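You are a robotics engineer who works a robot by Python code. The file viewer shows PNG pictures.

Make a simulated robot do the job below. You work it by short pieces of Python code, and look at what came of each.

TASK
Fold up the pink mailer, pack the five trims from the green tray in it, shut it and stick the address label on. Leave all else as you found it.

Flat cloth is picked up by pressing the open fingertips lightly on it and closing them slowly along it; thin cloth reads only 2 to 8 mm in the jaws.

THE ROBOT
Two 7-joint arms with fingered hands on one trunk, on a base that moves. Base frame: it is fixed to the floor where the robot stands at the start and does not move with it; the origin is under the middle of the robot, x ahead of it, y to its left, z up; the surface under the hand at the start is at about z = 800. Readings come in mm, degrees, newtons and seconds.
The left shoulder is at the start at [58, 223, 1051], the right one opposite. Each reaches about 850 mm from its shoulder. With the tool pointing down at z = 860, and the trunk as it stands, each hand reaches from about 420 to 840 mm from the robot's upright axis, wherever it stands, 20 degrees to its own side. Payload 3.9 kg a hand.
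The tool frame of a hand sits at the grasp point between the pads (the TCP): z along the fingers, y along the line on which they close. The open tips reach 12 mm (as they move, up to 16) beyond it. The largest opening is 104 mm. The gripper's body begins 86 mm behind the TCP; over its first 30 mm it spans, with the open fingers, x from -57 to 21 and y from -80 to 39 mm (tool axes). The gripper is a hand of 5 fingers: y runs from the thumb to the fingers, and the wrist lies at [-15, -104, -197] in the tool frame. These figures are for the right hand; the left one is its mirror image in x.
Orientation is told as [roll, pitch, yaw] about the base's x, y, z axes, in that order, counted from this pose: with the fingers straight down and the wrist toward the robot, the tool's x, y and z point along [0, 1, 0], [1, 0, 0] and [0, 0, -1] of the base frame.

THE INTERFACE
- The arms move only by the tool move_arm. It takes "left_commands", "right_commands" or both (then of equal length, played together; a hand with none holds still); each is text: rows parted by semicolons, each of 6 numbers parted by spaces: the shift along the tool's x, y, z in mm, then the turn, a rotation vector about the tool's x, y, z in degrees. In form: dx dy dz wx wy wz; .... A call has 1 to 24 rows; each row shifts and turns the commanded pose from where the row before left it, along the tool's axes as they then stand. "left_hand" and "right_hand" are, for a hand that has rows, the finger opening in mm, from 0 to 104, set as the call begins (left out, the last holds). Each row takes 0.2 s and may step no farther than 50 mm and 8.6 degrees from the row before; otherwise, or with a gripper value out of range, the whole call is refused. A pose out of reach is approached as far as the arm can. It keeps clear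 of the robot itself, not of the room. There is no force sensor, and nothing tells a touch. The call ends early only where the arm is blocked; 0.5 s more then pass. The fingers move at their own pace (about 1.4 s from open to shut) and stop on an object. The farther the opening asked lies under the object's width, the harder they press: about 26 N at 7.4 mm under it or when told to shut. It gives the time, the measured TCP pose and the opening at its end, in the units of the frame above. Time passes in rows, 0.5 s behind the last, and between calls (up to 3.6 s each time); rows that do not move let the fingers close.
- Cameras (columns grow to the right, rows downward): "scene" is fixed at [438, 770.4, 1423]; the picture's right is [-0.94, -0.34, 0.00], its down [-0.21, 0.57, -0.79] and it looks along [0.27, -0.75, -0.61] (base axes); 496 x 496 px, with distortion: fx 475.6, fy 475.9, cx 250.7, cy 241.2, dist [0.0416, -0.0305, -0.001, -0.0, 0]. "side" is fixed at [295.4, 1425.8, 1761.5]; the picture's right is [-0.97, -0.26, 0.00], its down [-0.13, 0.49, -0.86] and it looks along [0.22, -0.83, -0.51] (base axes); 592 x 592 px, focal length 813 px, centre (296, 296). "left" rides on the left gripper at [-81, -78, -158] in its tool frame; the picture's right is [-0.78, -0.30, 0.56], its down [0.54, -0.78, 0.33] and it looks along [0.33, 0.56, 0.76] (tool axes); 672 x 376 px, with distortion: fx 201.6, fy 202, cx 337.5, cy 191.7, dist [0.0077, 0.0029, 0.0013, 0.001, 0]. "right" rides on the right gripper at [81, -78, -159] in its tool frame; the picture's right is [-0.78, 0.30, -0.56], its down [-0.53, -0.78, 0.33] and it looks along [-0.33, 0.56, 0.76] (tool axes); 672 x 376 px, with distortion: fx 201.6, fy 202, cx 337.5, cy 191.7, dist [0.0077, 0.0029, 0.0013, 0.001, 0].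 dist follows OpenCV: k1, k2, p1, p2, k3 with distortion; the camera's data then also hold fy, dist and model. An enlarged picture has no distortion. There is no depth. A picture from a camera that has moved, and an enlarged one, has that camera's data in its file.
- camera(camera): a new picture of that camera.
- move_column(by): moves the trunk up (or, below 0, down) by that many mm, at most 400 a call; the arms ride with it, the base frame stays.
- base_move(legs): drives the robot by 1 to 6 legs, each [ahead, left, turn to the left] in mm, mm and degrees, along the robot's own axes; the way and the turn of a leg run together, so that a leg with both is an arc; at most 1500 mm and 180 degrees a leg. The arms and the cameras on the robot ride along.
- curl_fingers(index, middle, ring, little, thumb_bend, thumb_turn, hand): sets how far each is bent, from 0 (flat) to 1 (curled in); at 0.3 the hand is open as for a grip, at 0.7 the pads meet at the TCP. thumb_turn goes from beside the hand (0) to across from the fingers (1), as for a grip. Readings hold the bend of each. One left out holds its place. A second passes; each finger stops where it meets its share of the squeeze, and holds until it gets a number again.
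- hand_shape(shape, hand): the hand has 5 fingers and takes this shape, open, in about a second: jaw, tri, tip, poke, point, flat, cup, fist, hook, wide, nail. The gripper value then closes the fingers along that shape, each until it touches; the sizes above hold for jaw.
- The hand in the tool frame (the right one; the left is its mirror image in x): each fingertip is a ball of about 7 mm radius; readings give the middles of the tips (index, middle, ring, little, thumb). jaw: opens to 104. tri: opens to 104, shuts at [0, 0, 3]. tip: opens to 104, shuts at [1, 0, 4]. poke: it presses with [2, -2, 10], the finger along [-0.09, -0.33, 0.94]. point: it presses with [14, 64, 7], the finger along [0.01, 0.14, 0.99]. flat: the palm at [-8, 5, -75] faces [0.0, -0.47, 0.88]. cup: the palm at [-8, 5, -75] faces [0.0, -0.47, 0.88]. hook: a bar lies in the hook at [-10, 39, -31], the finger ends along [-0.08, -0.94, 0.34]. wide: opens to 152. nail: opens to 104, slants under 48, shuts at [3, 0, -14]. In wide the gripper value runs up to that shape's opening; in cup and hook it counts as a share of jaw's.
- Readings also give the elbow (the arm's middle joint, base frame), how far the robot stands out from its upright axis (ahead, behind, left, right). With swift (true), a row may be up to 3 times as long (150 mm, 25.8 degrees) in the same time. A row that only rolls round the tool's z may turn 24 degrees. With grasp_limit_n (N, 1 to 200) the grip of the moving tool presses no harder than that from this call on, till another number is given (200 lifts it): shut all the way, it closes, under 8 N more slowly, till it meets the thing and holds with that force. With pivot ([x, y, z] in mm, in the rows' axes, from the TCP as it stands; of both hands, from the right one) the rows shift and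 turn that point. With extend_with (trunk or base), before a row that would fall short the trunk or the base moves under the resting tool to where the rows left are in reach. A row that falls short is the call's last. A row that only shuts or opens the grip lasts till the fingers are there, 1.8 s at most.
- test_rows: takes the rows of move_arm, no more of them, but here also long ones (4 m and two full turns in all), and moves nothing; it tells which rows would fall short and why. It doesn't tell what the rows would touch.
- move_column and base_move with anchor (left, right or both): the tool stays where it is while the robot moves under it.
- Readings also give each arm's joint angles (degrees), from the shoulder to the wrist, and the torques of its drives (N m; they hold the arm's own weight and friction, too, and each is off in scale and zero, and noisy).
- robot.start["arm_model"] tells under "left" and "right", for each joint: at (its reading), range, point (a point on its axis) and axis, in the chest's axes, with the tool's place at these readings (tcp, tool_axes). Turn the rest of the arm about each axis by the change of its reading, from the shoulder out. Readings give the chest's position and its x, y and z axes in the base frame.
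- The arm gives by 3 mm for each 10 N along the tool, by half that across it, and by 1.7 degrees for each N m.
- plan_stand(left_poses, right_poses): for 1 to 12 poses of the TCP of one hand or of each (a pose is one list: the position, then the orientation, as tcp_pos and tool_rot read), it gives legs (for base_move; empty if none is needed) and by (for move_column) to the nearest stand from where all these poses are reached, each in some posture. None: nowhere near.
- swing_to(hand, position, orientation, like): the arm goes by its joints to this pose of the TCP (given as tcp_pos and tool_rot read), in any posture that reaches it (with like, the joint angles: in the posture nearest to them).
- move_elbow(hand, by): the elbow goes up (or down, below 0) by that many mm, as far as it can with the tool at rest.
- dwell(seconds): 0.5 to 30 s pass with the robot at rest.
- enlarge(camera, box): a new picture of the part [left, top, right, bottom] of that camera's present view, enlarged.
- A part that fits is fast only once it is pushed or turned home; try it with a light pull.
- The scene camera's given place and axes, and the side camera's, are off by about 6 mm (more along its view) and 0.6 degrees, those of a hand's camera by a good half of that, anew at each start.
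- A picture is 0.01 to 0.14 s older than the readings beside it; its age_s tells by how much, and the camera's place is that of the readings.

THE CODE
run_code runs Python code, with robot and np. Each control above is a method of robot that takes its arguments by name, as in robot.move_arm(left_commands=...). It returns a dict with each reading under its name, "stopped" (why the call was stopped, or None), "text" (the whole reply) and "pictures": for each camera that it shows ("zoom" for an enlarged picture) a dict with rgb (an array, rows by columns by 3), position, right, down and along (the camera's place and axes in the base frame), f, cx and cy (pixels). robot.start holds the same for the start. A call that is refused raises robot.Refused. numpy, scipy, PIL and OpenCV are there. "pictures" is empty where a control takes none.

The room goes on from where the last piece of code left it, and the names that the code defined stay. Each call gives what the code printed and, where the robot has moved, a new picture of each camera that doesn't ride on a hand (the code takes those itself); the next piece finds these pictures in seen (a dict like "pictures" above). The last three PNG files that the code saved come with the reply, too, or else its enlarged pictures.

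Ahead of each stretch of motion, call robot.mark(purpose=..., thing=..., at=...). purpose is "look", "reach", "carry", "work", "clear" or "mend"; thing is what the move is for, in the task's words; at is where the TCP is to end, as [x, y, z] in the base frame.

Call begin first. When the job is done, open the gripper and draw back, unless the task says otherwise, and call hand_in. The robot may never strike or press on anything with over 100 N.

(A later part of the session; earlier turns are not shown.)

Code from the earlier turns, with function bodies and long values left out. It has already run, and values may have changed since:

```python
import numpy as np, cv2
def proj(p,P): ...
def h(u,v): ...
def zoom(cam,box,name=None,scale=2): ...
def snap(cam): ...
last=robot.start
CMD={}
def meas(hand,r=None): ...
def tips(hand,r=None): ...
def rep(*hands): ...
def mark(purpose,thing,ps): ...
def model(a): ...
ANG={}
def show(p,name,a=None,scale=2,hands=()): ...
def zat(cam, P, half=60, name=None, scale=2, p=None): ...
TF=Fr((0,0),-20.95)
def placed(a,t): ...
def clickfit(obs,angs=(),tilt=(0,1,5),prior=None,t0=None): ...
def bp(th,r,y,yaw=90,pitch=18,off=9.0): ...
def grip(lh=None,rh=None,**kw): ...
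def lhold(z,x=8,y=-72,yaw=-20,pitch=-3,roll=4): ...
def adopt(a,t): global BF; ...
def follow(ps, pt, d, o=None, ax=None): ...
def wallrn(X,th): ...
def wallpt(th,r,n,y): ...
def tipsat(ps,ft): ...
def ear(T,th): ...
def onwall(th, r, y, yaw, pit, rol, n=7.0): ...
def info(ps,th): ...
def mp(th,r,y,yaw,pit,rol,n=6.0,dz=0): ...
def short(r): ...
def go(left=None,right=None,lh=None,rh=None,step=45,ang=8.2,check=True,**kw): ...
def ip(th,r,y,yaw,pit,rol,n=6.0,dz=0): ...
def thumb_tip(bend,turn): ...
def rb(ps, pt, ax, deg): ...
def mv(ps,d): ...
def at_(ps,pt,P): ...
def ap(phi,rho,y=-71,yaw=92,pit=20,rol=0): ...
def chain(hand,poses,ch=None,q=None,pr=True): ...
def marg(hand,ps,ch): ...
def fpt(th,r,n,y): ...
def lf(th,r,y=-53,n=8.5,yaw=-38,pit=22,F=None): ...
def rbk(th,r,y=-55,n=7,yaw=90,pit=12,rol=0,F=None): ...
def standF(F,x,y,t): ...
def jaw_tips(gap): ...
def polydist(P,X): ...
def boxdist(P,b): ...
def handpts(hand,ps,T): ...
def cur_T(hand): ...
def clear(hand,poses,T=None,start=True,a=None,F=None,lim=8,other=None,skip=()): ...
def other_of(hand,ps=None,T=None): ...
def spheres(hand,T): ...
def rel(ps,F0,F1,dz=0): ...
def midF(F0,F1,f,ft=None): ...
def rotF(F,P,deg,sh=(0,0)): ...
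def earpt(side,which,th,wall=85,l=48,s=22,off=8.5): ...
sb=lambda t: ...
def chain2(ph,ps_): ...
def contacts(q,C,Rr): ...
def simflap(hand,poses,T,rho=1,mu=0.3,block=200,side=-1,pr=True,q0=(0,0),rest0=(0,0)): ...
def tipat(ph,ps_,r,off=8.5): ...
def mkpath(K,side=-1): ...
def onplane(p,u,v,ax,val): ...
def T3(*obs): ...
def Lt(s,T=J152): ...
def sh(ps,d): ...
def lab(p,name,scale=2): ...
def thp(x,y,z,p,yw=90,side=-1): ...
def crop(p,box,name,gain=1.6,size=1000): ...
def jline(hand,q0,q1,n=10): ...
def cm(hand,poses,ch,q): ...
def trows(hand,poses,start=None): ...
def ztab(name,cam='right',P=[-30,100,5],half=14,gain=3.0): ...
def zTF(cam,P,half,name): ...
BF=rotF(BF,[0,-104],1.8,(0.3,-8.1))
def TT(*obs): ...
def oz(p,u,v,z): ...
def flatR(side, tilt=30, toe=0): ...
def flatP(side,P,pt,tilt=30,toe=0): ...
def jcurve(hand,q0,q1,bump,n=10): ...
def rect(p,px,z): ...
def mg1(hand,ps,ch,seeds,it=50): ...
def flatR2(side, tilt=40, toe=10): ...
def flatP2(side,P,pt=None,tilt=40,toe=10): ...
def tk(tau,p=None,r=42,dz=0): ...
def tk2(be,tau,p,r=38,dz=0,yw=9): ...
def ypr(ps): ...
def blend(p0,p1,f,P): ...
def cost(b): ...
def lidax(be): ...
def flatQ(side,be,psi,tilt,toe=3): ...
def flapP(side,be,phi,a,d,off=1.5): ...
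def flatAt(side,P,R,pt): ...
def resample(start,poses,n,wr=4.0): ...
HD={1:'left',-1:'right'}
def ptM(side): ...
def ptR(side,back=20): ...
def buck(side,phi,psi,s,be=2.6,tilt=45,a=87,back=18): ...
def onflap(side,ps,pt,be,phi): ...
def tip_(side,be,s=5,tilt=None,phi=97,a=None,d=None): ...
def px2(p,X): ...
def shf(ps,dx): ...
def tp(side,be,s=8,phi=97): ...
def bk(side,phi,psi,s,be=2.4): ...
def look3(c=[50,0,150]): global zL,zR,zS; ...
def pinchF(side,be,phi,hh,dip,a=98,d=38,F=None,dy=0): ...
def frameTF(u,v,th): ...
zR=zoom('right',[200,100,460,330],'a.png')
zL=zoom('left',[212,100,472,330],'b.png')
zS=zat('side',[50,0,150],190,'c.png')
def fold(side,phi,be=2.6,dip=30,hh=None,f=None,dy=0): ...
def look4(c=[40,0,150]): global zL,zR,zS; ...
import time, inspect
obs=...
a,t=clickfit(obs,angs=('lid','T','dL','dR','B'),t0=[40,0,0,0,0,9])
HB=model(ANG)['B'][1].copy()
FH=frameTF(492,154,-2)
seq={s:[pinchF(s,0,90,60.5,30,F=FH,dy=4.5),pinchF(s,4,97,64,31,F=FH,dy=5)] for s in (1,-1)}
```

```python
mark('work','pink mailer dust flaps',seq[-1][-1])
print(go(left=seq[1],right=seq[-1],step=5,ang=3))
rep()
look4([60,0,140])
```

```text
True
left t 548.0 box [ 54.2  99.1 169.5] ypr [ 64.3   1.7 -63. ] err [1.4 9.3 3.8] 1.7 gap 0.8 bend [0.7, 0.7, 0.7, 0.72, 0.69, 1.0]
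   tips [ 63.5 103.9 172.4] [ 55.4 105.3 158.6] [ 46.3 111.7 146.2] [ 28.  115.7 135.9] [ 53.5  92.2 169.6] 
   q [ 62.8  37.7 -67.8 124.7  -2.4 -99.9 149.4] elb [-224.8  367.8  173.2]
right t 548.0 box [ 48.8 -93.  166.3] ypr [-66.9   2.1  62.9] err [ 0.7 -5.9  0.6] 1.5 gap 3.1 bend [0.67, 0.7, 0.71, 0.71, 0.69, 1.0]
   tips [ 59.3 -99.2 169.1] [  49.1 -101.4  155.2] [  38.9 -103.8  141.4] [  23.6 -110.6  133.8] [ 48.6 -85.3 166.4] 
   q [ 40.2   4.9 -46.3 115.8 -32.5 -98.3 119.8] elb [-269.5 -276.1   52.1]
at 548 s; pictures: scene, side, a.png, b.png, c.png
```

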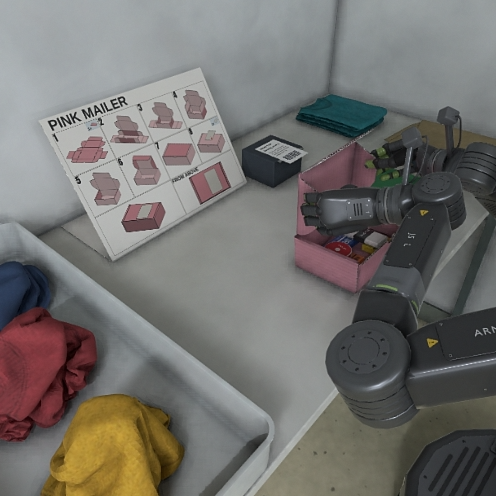

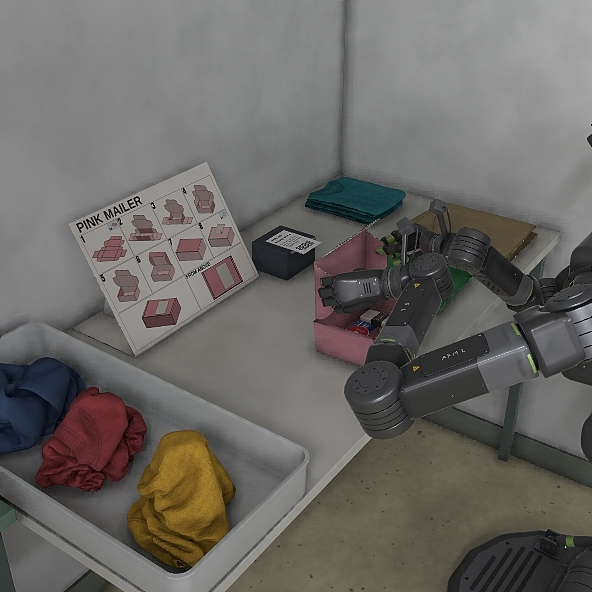

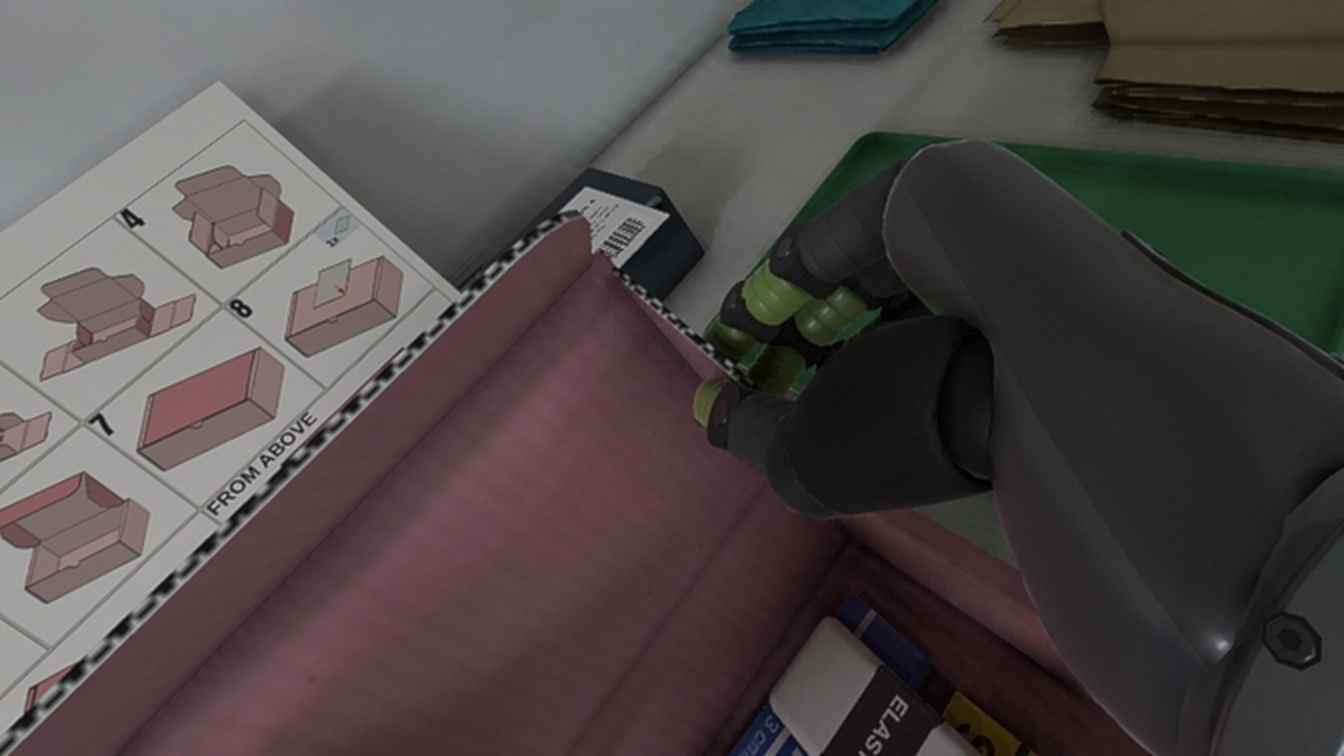

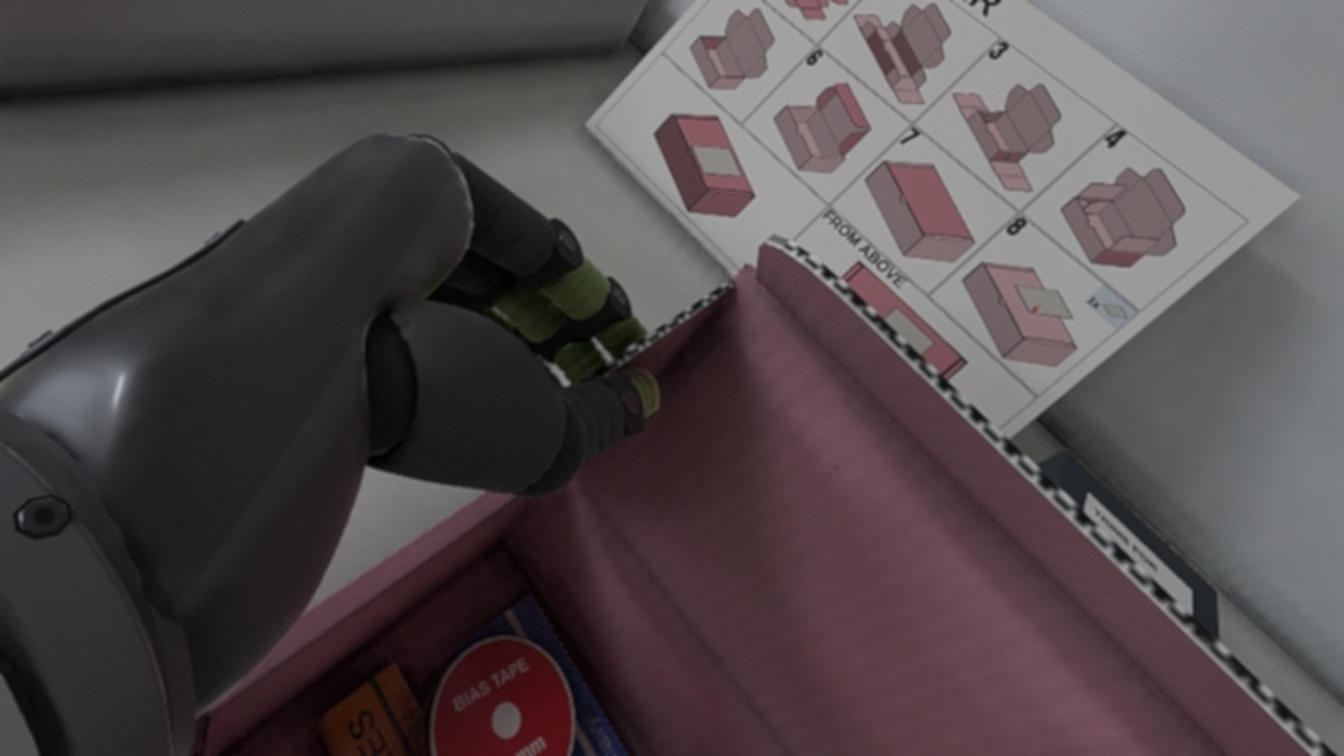

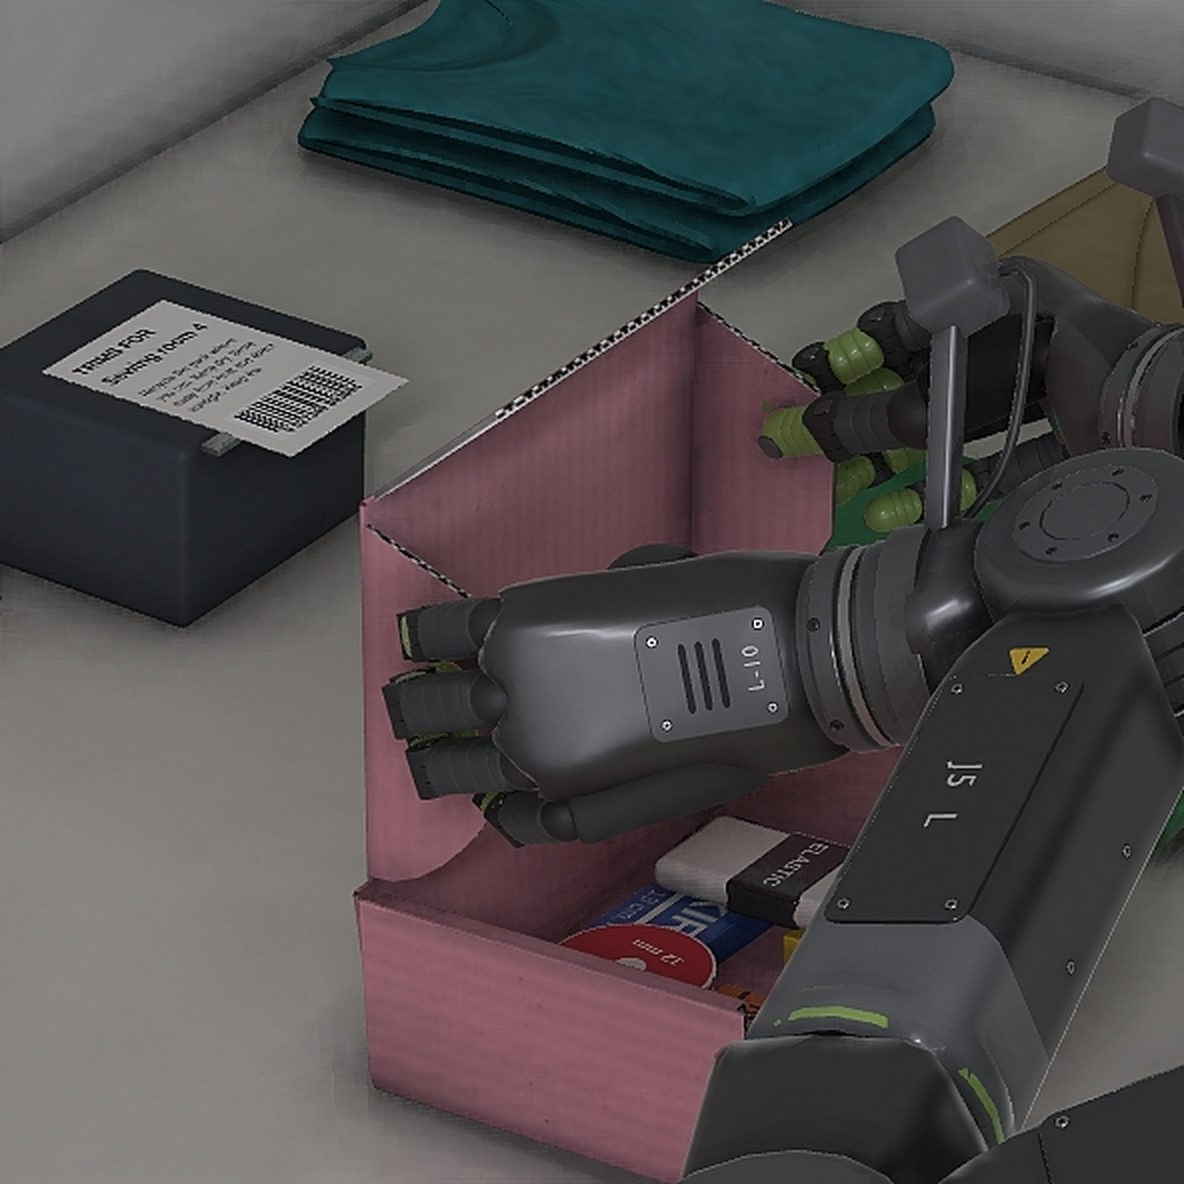

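```python
obs=[(zR,601,255,'lid',1),(zR,615,270,'dR',6),(zL,747,267,'lid',2),(zL,733,285,'dL',6),(zS,362,503,'lid',2),(zS,369,526,'dL',6),(zS,699,305,'dR',6),(zS,358,893,'B',2),(zS,374,1085,'oL',3),(zS,508,412,'T',4),(zS,782,226,'T',3)]
a,t=clickfit(obs,angs=('lid','T','B'),t0=[0,0,0,0,0,0])
a['dL']=93;a['dR']=93
adopt(a,t); HB=model(ANG)['B'][1].copy(); HB[1]=0; print(HB, BF.th-TF.th)
z1=zat('scene',[55,100,100],70,'a.png'); z2=zat('side',[55,100,110],60,'b.png'); z3=zat('side',[55,-100,160],60,'c.png')
for h_ in ('left','right'): print(h_,BF.l(last[h_+'_tcp_pos']) , BF.l(snap(h_)['position']))
```

```text
pose [ 0.6  0.8  0.   0.   0.  -1.4] {'lid': 3.8, 'T': 50.4, 'B': 81.8} resid [1.7 1.5 4.  2.9 3.9 5.5 1.6 2.  2.  4.7 1. ]
BF [493.8 -25.4 799. ] -22.9 TF [470.3 152.9   0. ]
[78.2  0.  68.8] -1.9165087891803232
left [ 51.2  99.6 169.5] [-75.3  63.2 314.1]
right [ 50.5 -92.6 166.3] [-76.4 -59.5 303.5]
at 548 s; pictures: a.png, b.png, c.png
```

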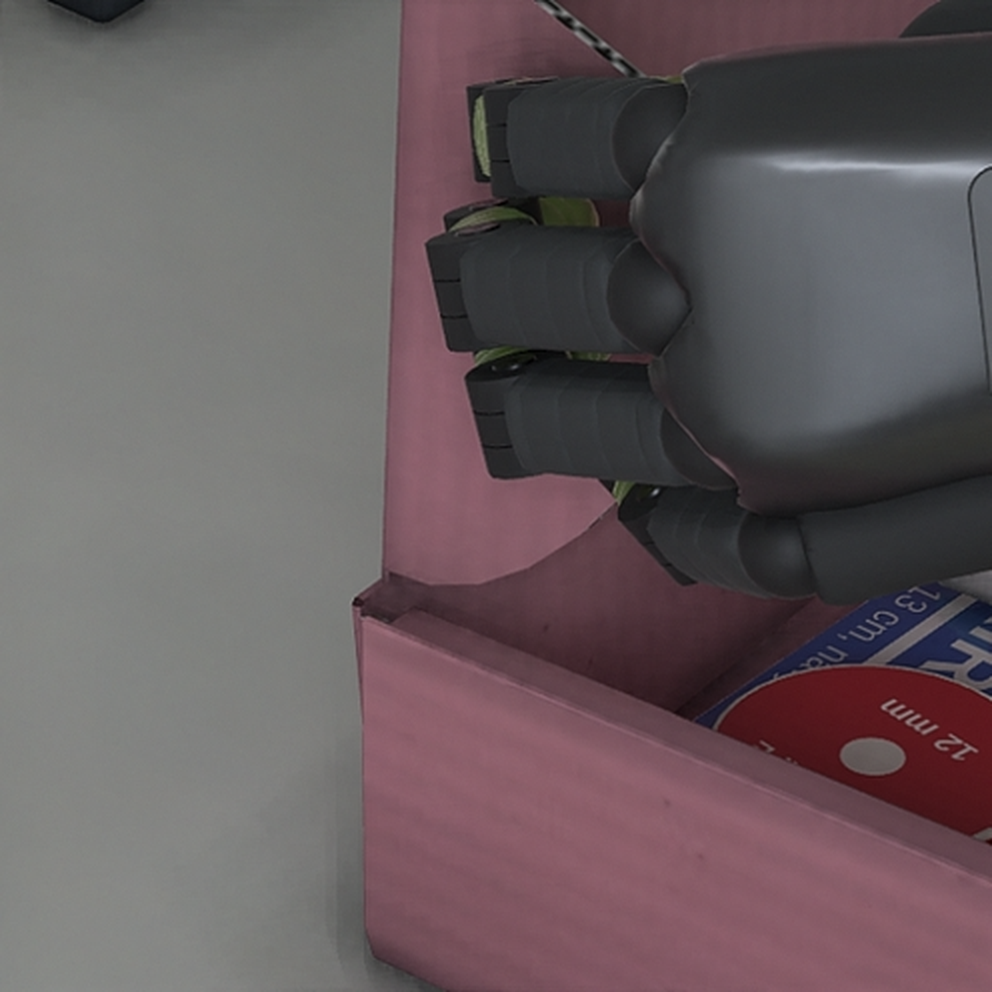

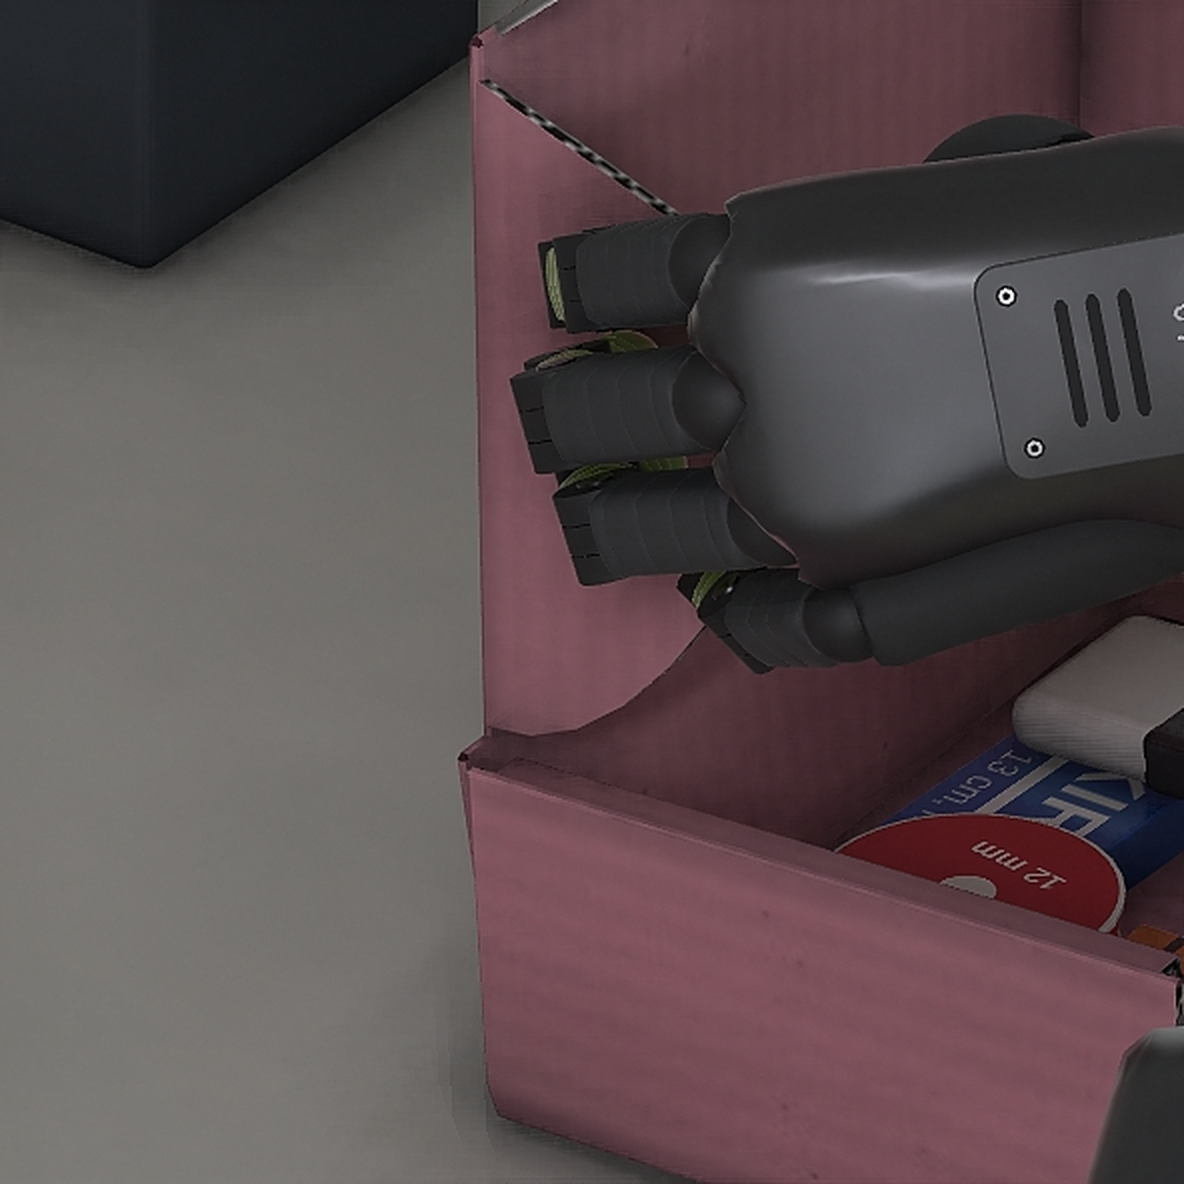

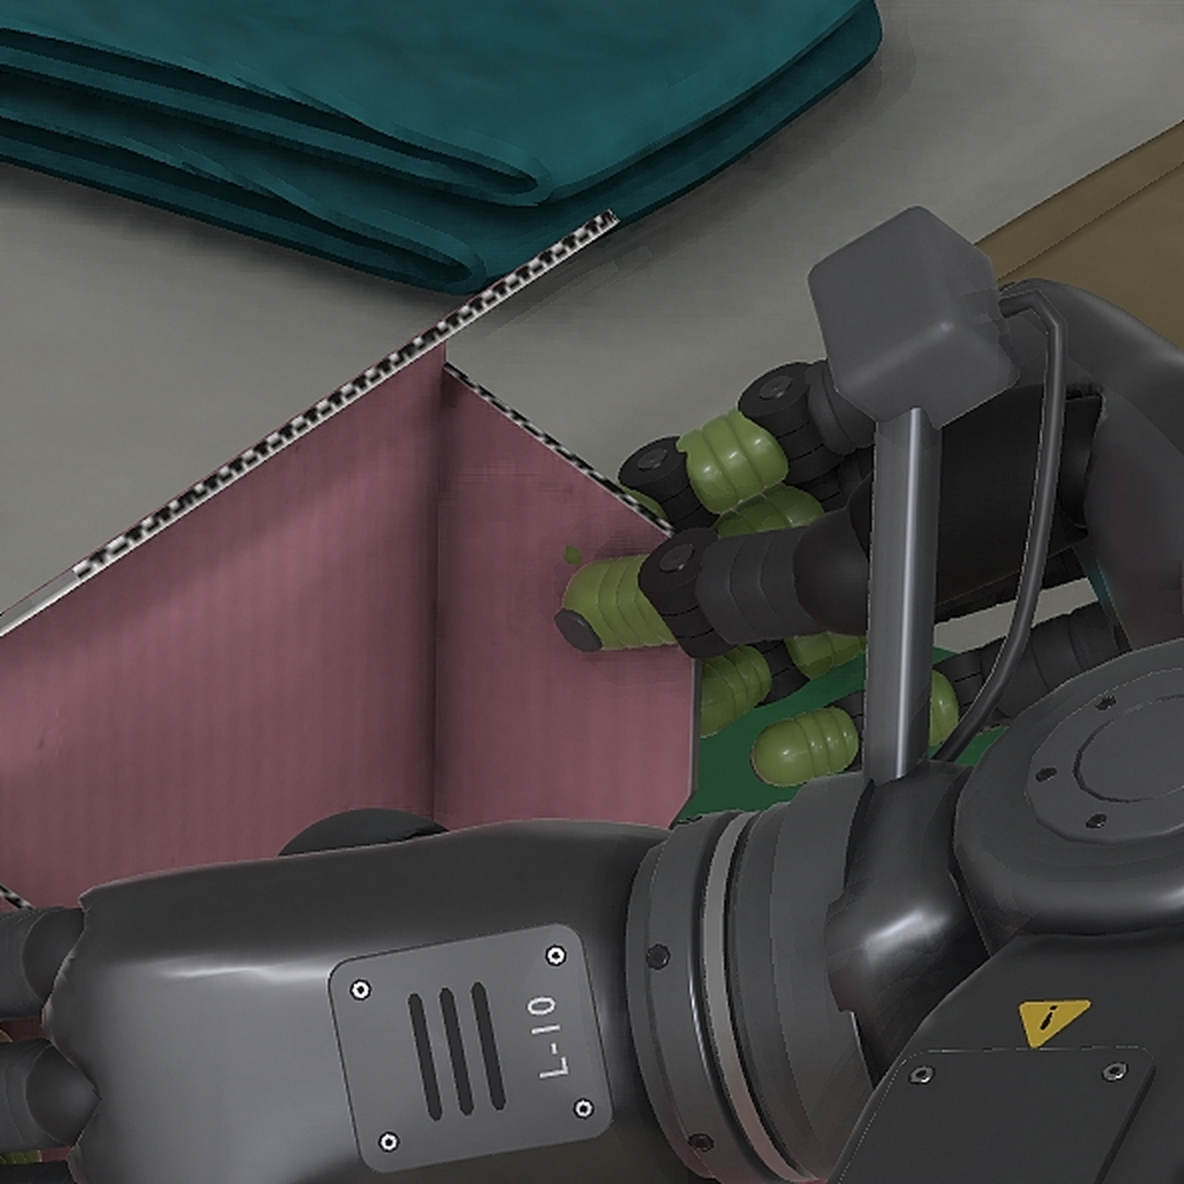

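```python
def slope(p,X0,X1):
    a_,b_=proj(p,BF.w(np.array([X0,X1]))); d=b_-a_; return np.degrees(np.arctan2(d[1],d[0]))
def sl(a_,b_): return np.degrees(np.arctan2(b_[1]-a_[1],b_[0]-a_[0]))
print('obs lid edge L',sl((473,45),(485,735)),'R',sl((443,370),(434,820)),'scene',sl((401,0),(385,575)))
for lid in (2,4,6,8,10):
    m=model(dict(ANG,lid=lid)); print(lid,lid-(90-ANG['B']),round(slope(z2,m['lid'][2],m['lid'][3]),1),round(slope(z3,m['lid'][1],m['lid'][0]),1),round(slope(z1,m['lid'][2],m['lid'][3]),1))
print('obs top edge L',sl((485,80),(672,212)),'R',sl((447,368),(672,532)),'scene L',sl((541,0),(635,75)),'zL',sl((733,285),(622,360)),'zR',sl((615,270),(750,385)))
for lid in (4,7):
  for ph in (85,90,95,100):
    m=model(dict(ANG,lid=lid,dL=ph,dR=ph)); print(lid,ph,*[round(slope(p,m[k][6],m[k][5]),1) for p,k in((z2,'dL'),(z3,'dR'),(z1,'dL'),(zL,'dL'),(zR,'dR'))])
print(model(ANG)['dL'],model(ANG)['lid'])
```

```text
obs lid edge L 89.00365210349509 R 91.1457628381751 scene 91.59390604544969
2 -6.220571541433699 85.2 87.1 88.4
4 -4.220571541433699 87.0 89.0 90.3
6 -2.2205715414336993 88.9 90.9 92.2
8 -0.22057154143369928 90.8 92.8 94.2
10 1.7794284585663007 92.7 94.8 96.2
obs top edge L 35.21759296819271 R 36.08789174602854 scene L 38.585398192660286 zL 145.95406264339834 zR 40.426078740099136
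4 85 36.7 28.9 40.6 151.2 28.2
4 90 33.3 31.7 37.1 145.4 34.1
4 95 30.2 34.8 33.8 139.5 40.1
4 100 27.4 38.1 30.8 133.4 46.4
7 85 39.1 31.5 43.0 150.3 29.3
7 90 35.7 34.3 39.5 144.8 34.9
7 95 32.6 37.4 36.2 139.1 40.6
7 100 29.7 40.7 33.2 133.3 46.6
[[ 78.4  97.   71.3]
 [ 63.8  96.2  76.4]
 [ 50.5  95.5  86.5]
 [ 39.7  94.9 101.3]
 [ 24.1  93.9 133.6]
 [ 27.5  93.9 178.5]
 [ 87.9  97.  194.9]
 [ 78.4  97.   71.3]] [[ 78.2 -97.   68.8]
 [ 88.4 -97.  201.9]
 [ 88.4  97.  201.9]
 [ 78.2  97.   68.8]
 [ 78.2 -97.   68.8]]
at 548 s; pictures: none, as the robot has not moved
```

```python
obs2=obs+[(z2,475,45,'lid',2),(z2,485,80,'dL',6),(z2,485,735,'dL',0),(z2,463,760,'B',2),(z1,385,575,'dL',0),(z1,357,602,'B',2),(z3,447,368,'dR',6),(z3,695,790,'dR',4)]
a,t=clickfit(obs2,angs=('lid','T','B','dR'),t0=[0,0,0,0,0,0])
show(zS,'c.png',hands=['left','right'])
print([ (j['range']) for j in robot.start['arm_model']['left']['joints']] if 'joints' in robot.start['arm_model']['left'] else robot.start['arm_model']['left'].keys())
for u in (478,492):
  Fx=frameTF(u,154,-2)
  for s,hh,dy in ((1,66,14),(-1,62,5)):
    chain(HD[s],[pinchF(s,be,97,hh,30+15*be/42,F=Fx,dy=dy) for be in (10,22,32,42)])
```

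```text
pose [ 2.7 -2.5  0.   0.   0.   0.9] {'lid': 5.8, 'T': 49.1, 'B': 81.5, 'dR': 97.2} resid [2.8 2.7 5.3 4.2 2.  3.2 1.1 1.1 1.6 6.4 1.8 1.5 3.  0.6 0.4 0.1 0.7 1.2 0.8]
dict_keys(['at', 'range', 'point', 'axis', 'slides', 'tcp', 'tool_axes'])
l tcp [ 29.  81. 160.] wrist [-184.   56.  220.] elb [-320.  245.   26.] [ 30.  14. -37. 126. -32. -90. 116.] e 0.0 mg 18
l tcp [ 12.  81. 146.] wrist [-208.   53.  175.] elb [-400.  199.   -9.] [ 14.   6. -31. 127. -47. -71. 113.] e 0.0 mg 17
l tcp [ -1.  81. 133.] wrist [-222.   50.  135.] elb [-445.  190.  -16.] [  6.   4. -30. 125. -59. -59. 122.] e 0.0 mg 19
l tcp [-10.  81. 117.] wrist [-230.   47.   92.] elb [-473.  192.  -16.] [  1.   5. -30. 120. -74. -52. 136.] e 0.0 mg 24
r tcp [ 29. -87. 160.] wrist [-186.  -76.  220.] elb [-333. -242.   13.] [ 26.  -3. -39. 120. -43. -85. 109.] e 0.0 mg 20
r tcp [ 11. -87. 146.] wrist [-209.  -72.  175.] elb [-378. -250.   -4.] [ 18.  -1. -41. 120. -55. -74. 115.] e 0.0 mg 22
r tcp [ -1. -87. 133.] wrist [-223.  -69.  134.] elb [-409. -259.  -11.] [ 12.   1. -43. 118. -66. -66. 125.] e 0.0 mg 24
r tcp [-11. -87. 117.] wrist [-231.  -65.   91.] elb [-426. -273.  -14.] [ 10.   3. -45. 113. -79. -63. 138.] e 0.0 mg 26
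l tcp [ 43.  81. 160.] wrist [-170.   57.  220.] elb [-311.  248.   32.] [ 32.  15. -37. 124. -30. -89. 117.] e 0.0 mg 20
l tcp [ 26.  81. 146.] wrist [-194.   53.  175.] elb [-388.  200.   -6.] [ 16.   6. -31. 125. -46. -71. 114.] e 0.0 mg 19
l tcp [ 13.  81. 133.] wrist [-208.   51.  135.] elb [-432.  189.  -15.] [  8.   4. -30. 123. -58. -59. 122.] e 0.0 mg 21
l tcp [  4.  81. 117.] wrist [-216.   47.   92.] elb [-461.  189.  -16.] [  3.   4. -29. 118. -73. -51. 136.] e 0.0 mg 26
r tcp [ 43. -87. 160.] wrist [-172.  -76.  220.] elb [-322. -244.   18.] [ 28.  -2. -38. 117. -41. -84. 110.] e 0.0 mg 21
r tcp [ 25. -87. 146.] wrist [-196.  -72.  175.] elb [-367. -250.   -0.] [ 20.  -1. -40. 118. -53. -73. 116.] e 0.0 mg 22
r tcp [ 13. -87. 133.] wrist [-209.  -68.  134.] elb [-398. -258.   -9.] [ 14.   0. -42. 116. -65. -66. 125.] e 0.0 mg 23
r tcp [  3. -86. 117.] wrist [-217.  -65.   91.] elb [-415. -270.  -12.] [ 11.   3. -44. 111. -77. -62. 138.] e 0.0 mg 26
at 548 s; pictures: c.png
```

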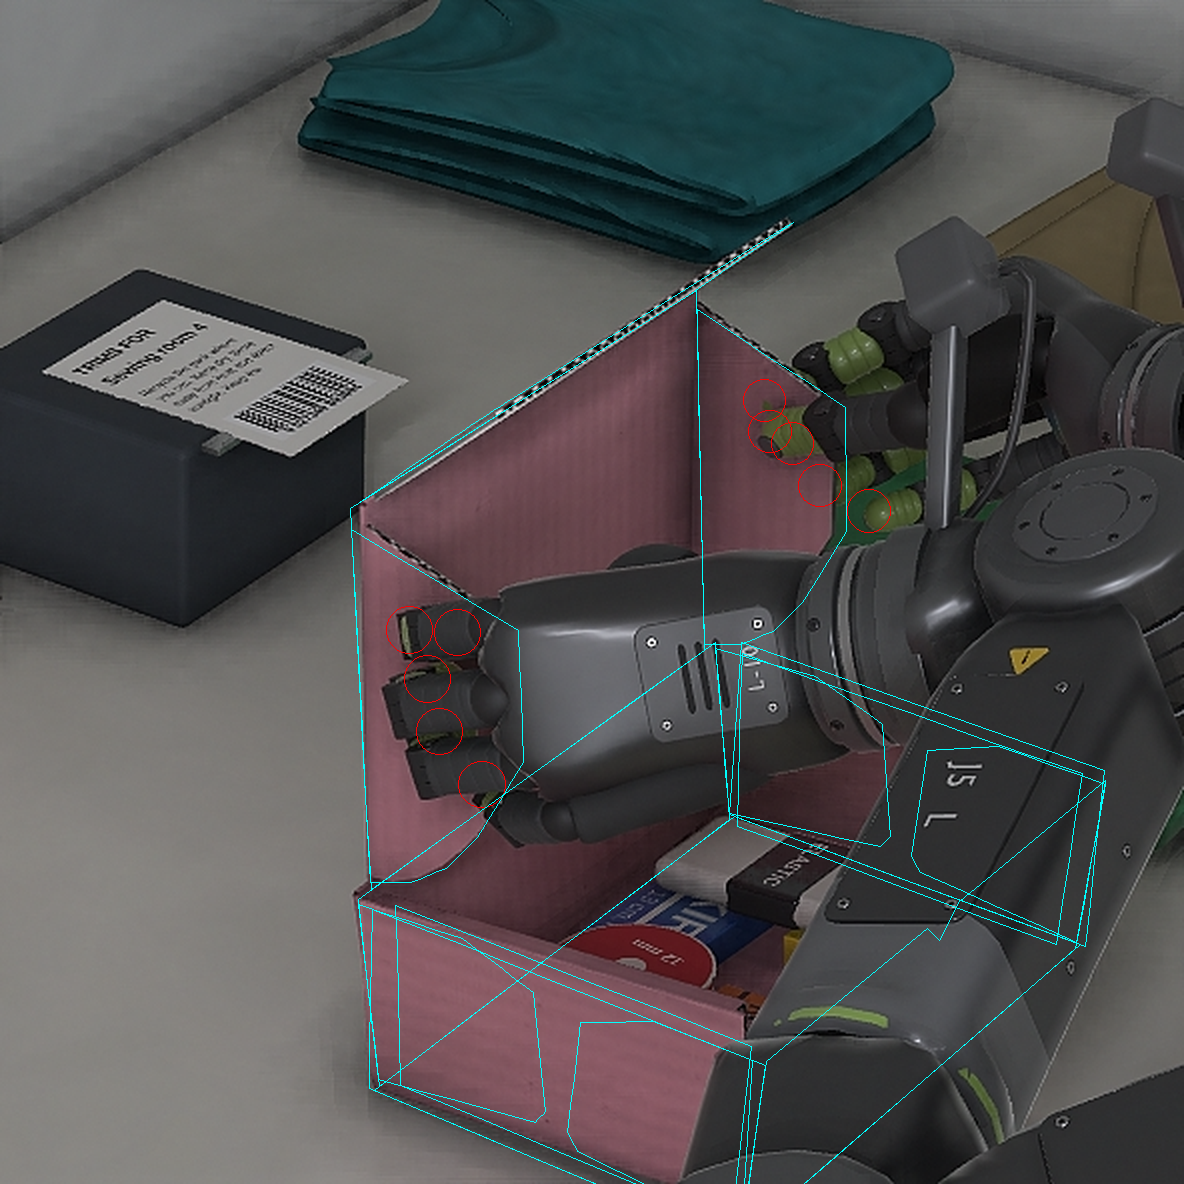

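```python
print(model(ANG)['oL'])
obs2+= [(z2,1178,982,'oL',1),(z2,470,768,'oL',2),(z1,363,618,'oL',2),(z2,495,1113,'oL',3),(z1,368,955,'oL',3)]
a,t=clickfit(obs2,angs=('lid','T','B','dR'),tilt=(0,1,2,3,4,5),t0=[0,0,0,0,0,0])
a,t=clickfit(obs2,angs=('lid','T','B','dR'),tilt=(0,1,2,4,5),t0=[0,0,0,0,0,0])
print(placed(a,t)['oL'].round(1), placed(a,t)['B'].round(1))
```

```text
[[-70.5 107.    1.5]
 [-70.5 107.   69.5]
 [ 70.5 107.   69.5]
 [ 70.5 107.    1.5]
 [-70.5 107.    1.5]]
pose [-1.2  1.4  8.6  0.4  5.   0.9] {'lid': 7.0, 'T': 49.5, 'B': 85.1, 'dR': 97.8} resid [1.8 1.8 2.9 2.  0.8 2.7 0.7 0.6 0.8 7.8 2.8 1.1 2.5 1.1 0.2 0.3 0.5 0.8 1.3 0.4 0.5 0.6 0.5 0.2]
pose [-0.9  0.3  8.7  0.   5.   0.6] {'lid': 7.1, 'T': 49.7, 'B': 85.1, 'dR': 98.6} resid [2.3 2.3 3.3 2.4 1.4 3.  0.2 0.7 0.5 6.9 3.  1.3 2.8 1.  0.2 0.3 0.5 0.3 0.9 0.5 0.5 0.5 0.4 0.3]
[[-72.2 106.6  16.3]
 [-66.3 106.6  84. ]
 [ 74.2 108.2  71.8]
 [ 68.3 108.1   4.1]
 [-72.2 106.6  16.3]] [[  68.6 -102.9    4.2]
 [  80.2 -102.8   71.2]
 [  78.   105.2   71.2]
 [  66.3  105.1    4.2]
 [  68.6 -102.9    4.2]]
at 548 s; pictures: none, as the robot has not moved
```

```python
a['lid']=7.1; a['dL']=90
adopt(a,t); HB=model(ANG)['B'][1].copy(); HB[1]=0; print(HB,BF.th-TF.th)
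FH=frameTF(471,154,-2)
def lidP(s,be,dy,hh): return pinchF(s,be,97,hh,30+15*be/42,a=98,d=34,F=FH,dy=dy)
L=[lidP(1,3,12,66),lidP(1,10,14,66)]; R=[lidP(-1,3,5.5,63),lidP(-1,10,5.5,63)]
for s,S in ((1,L),(-1,R)): print(BF.l(CMD[HD[s]][0]).round(1),[BF.l(p[0]).round(1) for p in S])
mark('work','pink mailer lid',R[-1])
print(go(left=L,right=R,step=7,ang=3))
rep()
zR=zoom('right',[190,90,500,376],'a.png'); zL=zoom('left',[172,90,482,376],'b.png'); zS=zat('side',[30,0,130],180,'c.png')
```

```text
BF [493.1 -24.7 799. ] -22.2 TF [469.4 153.2   0. ]
[74.3  0.  69.3] -1.2887462618795347
[ 51.9  89.4 165.7] [array([ 35.7,  82.3, 166.8]), array([ 24.1,  80.4, 161.1])]
[ 49.7 -87.6 165.7] [array([ 33.6, -88.1, 166.8]), array([ 22.1, -88. , 161.1])]
True
left t 549.5 box [ 24.8  88.5 162.6] ypr [ 67.5   4.3 -66.1] err [0.7 8.1 1.5] 2.0 gap 1.6 bend [0.68, 0.69, 0.7, 0.72, 0.69, 1.0]
   tips [ 33.6  93.7 167. ] [ 27.4  95.9 150.9] [ 17.9 101.1 139. ] [  0.1 104.4 127.6] [ 23.8  81.7 161.4] 
   q [  58.9   35.   -70.1  128.5  -12.7 -106.6  149.9] elb [-232.4  348.2  152.4]
right t 549.5 box [ 22.1 -95.  161.7] ypr [-66.1   4.7  65.5] err [-0.  -7.   0.6] 2.0 gap 1.3 bend [0.65, 0.68, 0.71, 0.71, 0.69, 1.0]
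   tips [  34.  -102.   166.5] [  25.1 -102.6  149.7] [  13.8 -106.5  136.6] [  -0.8 -113.8  128.2] [ 21.2 -87.2 160.8] 
   q [ 37.1   7.5 -50.9 120.5 -37.8 -98.9 122. ] elb [-283.8 -296.3   41.1]
at 549 s; pictures: scene, side, a.png, b.png, c.png
```

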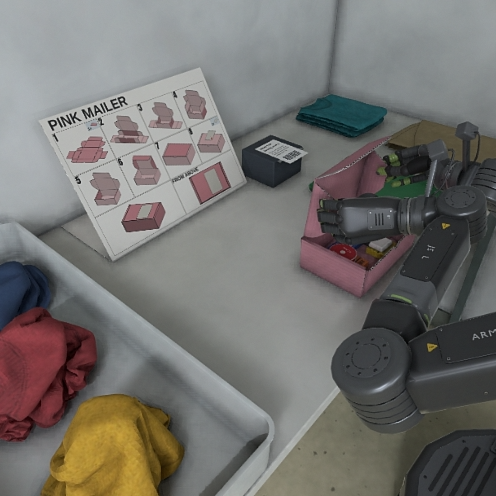

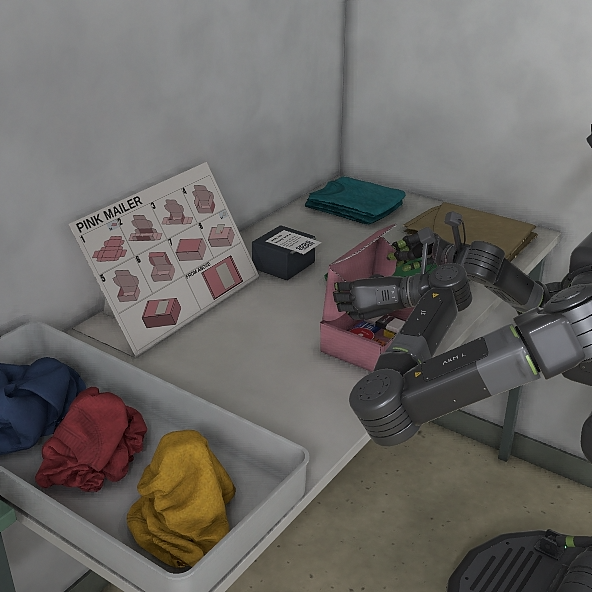

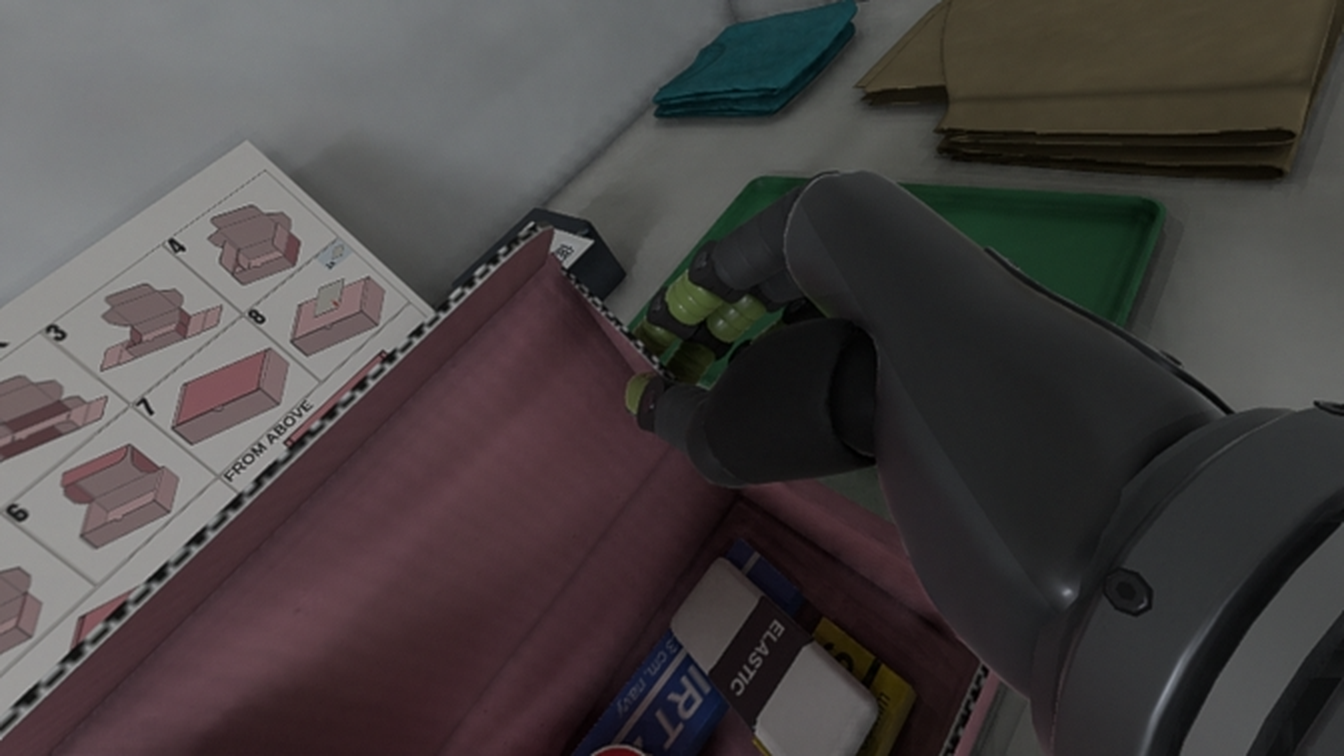

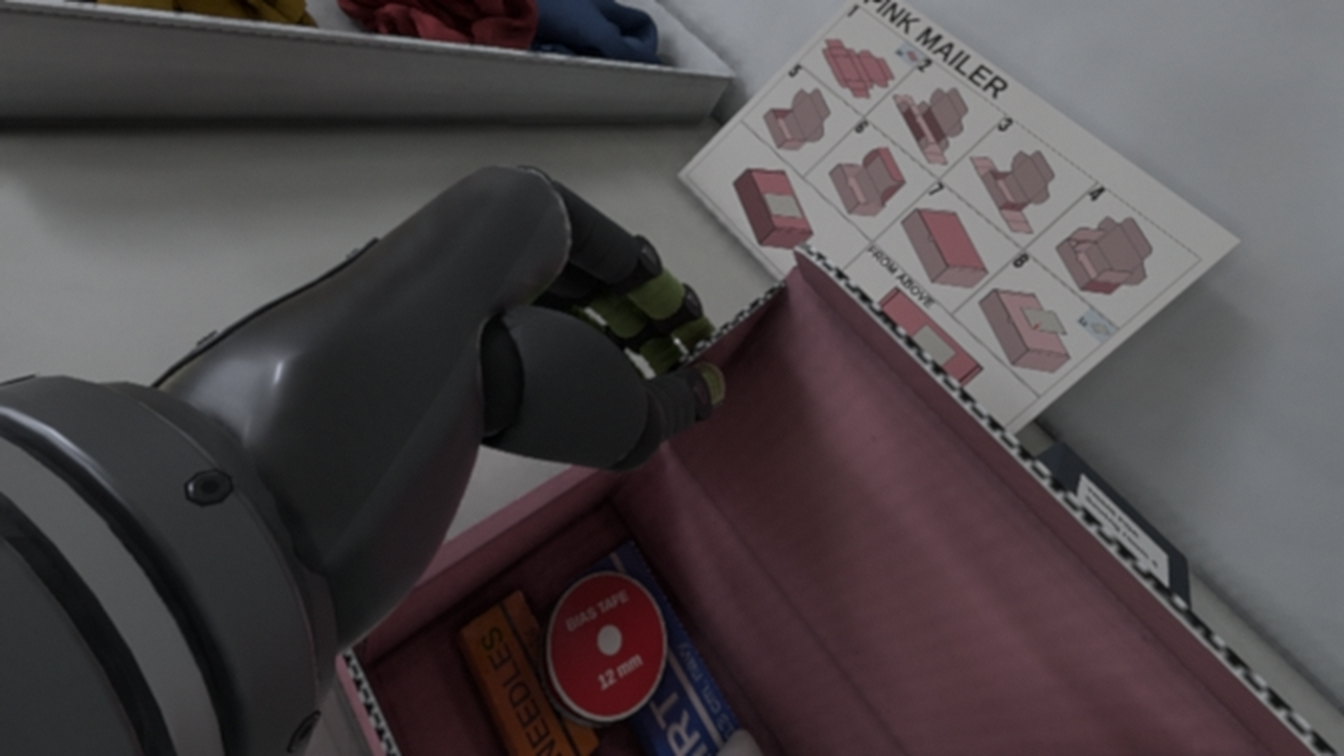

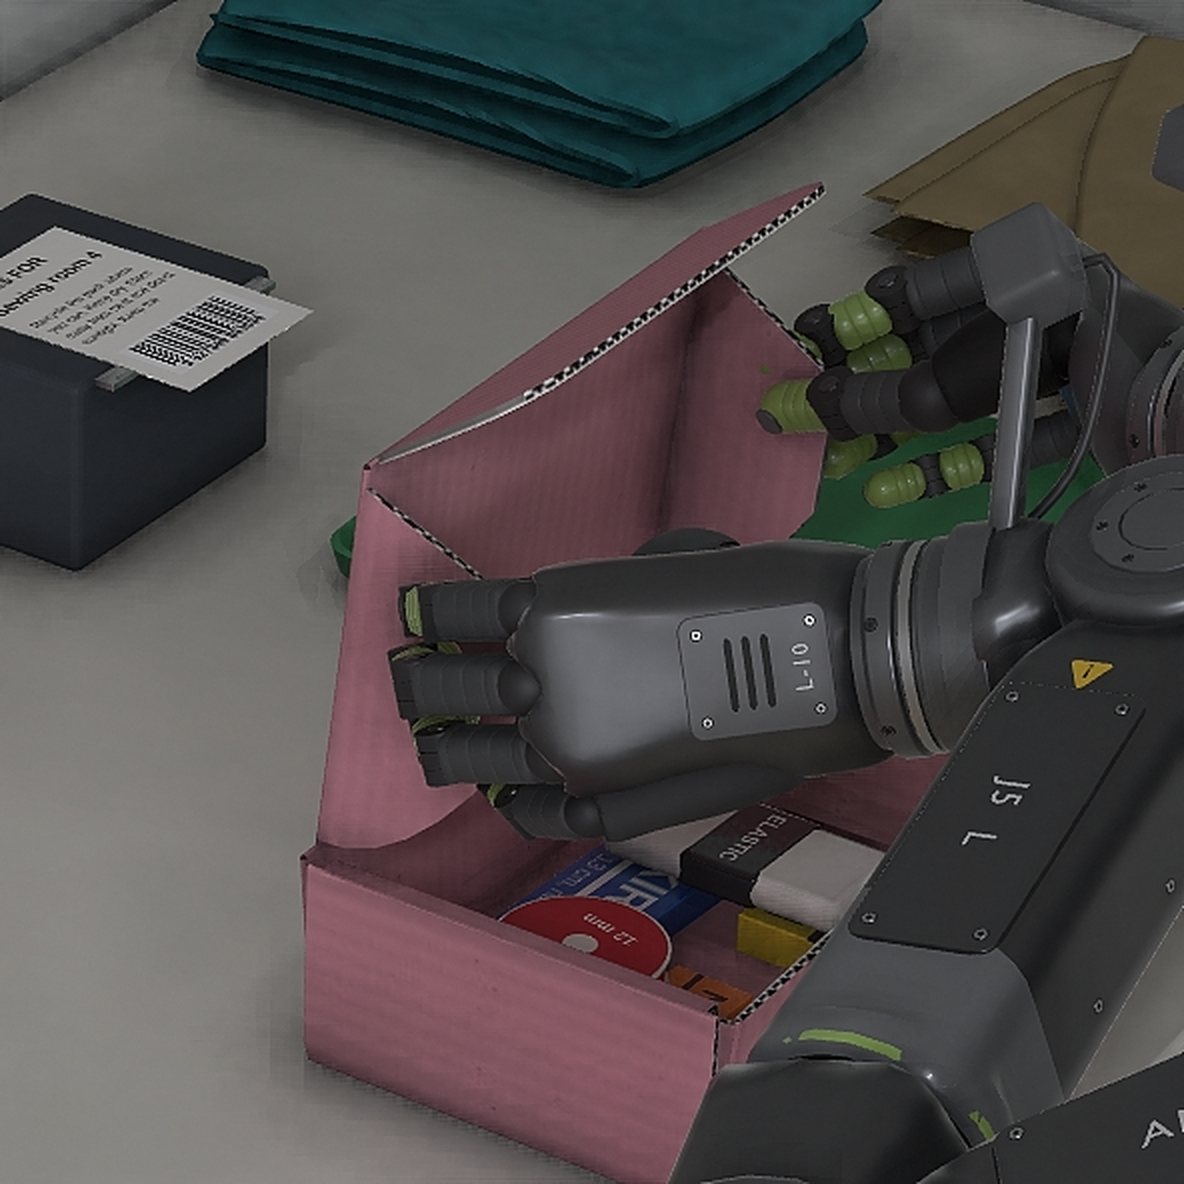

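```python
obs=[(zS,366,467,'lid',2),(zS,370,489,'dL',6),(zS,724,268,'dR',6),(zS,303,858,'B',2),(zS,309,1058,'oL',3),(zS,308,866,'oL',2),(zS,716,1021,'oL',1),(zS,812,516,'dR',4),(zS,535,392,'T',4),(zS,820,188,'T',3),(zS,318,843,'dL',0),(zR,558,268,'dR',6),(zL,783,283,'dL',6),(zL,346,652,'F',5)]
a,t=clickfit(obs,angs=('lid','T','B','dR'),tilt=(0,1,2,4,5),t0=[0,0,0,0,0,0])
a,t=clickfit(obs,angs=('lid','T','B','dR'),tilt=(0,1,5),t0=[0,0,0,0,0,0])
adopt(a,t); HB=model(ANG)['B'][1].copy(); HB[1]=0; print(HB,BF.th-TF.th)
print('obs lid edge L',sl((366,467),(318,843)),'top edge L',sl((370,489),(480,578)),'R',sl((724,268),(820,368)),'zL',sl((783,283),(690,355)),'zR',sl((558,268),(668,375)))
for lid in (12,15,18):
  m=model(dict(ANG,lid=lid)); print('lid',lid,round(slope(zS,m['lid'][2],m['lid'][3]),1))
for ph in (90,95,100):
    m=model(dict(ANG,dL=ph,dR=ph)); print(ANG['lid'],ph,*[round(slope(p,m[k][6],m[k][5]),1) for p,k in((zS,'dL'),(zS,'dR'),(zL,'dL'),(zR,'dR'))])
```

```text
pose [-4.2 -7.7  0.6  0.   0.1  1.1] {'lid': 10.7, 'T': 47.5, 'B': 85.3, 'dR': 102.5} resid [1.5 2.4 7.5 0.6 1.6 0.4 0.4 0.1 7.5 0.9 0.2 3.  4.5 6.6]
pose [-3.6 -8.3  0.   0.   0.   1.1] {'lid': 10.6, 'T': 47.4, 'B': 85.4, 'dR': 102.2} resid [1.7 2.5 7.5 0.7 1.7 0.5 0.3 0.1 7.5 0.8 0.2 3.4 5.2 5.7]
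BF [486.6 -31.1 799. ] -21.1 TF [465.6 145.    0. ]
[74.   0.  69.3] -0.18162466117930975
obs lid edge L 97.27500495788925 top edge L 38.97600691768038 R 46.16913932790742 zL 142.25319461272534 zR 44.207942907837605
lid 12 98.9
lid 15 102.2
lid 18 105.6
10.596302919788902 90 40.2 39.3 144.5 34.0
10.596302919788902 95 37.2 42.2 139.0 39.5
10.596302919788902 100 34.3 45.4 133.4 45.2
at 549 s; pictures: none, as the robot has not moved
```

```python
print(robot.start['arm_model']['left']['range'])
FH=frameTF(467,154,-1.5)
def lidP(s,be,dy,hh): return pinchF(s,be,97,hh,30+15*be/42,a=97.5,d=37,F=FH,dy=dy)
L=[lidP(1,13,16.5,66),lidP(1,20,16.5,66),lidP(1,27,16.5,66)]; R=[lidP(-1,13,5,60),lidP(-1,20,5,59),lidP(-1,27,5,59)]
for s,S in ((1,L),(-1,R)): print(BF.l(CMD[HD[s]][0]).round(1),[BF.l(p[0]).round(1) for p in S]); trows(HD[s],S)
print(np.linalg.norm(L[-1][0]-R[-1][0]),np.linalg.norm(CMD['left'][0]-CMD['right'][0]))
```

```text
[[-66.0, 170.0], [-23.0, 147.0], [-147.0, 147.0], [2.0, 144.0], [-164.0, 164.0], [-115.0, 115.0], [-172.0, 172.0]]
[ 29.4  88.2 161.1] [array([ 16.9,  85.7, 157.2]), array([  6.6,  85.9, 149.3]), array([ -2.6,  86.1, 140.2])]
every row is in reach
left fingertips at the last pose, as now bent (base frame): [[525.0, 52.0, 945.0], [523.0, 55.0, 929.0], [518.0, 64.0, 916.0], [505.0, 72.0, 902.0], [512.0, 44.0, 938.0]]
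[ 24.2 -80.1 161.1] [array([ 13.2, -80. , 157.2]), array([  3. , -79.8, 149.3]), array([ -6.3, -79.5, 140.3])]
every row is in reach
right fingertips at the last pose, as now bent (base frame): [[461.0, -111.0, 946.0], [456.0, -112.0, 928.0], [446.0, -114.0, 913.0], [431.0, -118.0, 902.0], [455.0, -95.0, 937.0]]
165.61111960020907 168.364360137815
at 549 s; pictures: scene, side
```

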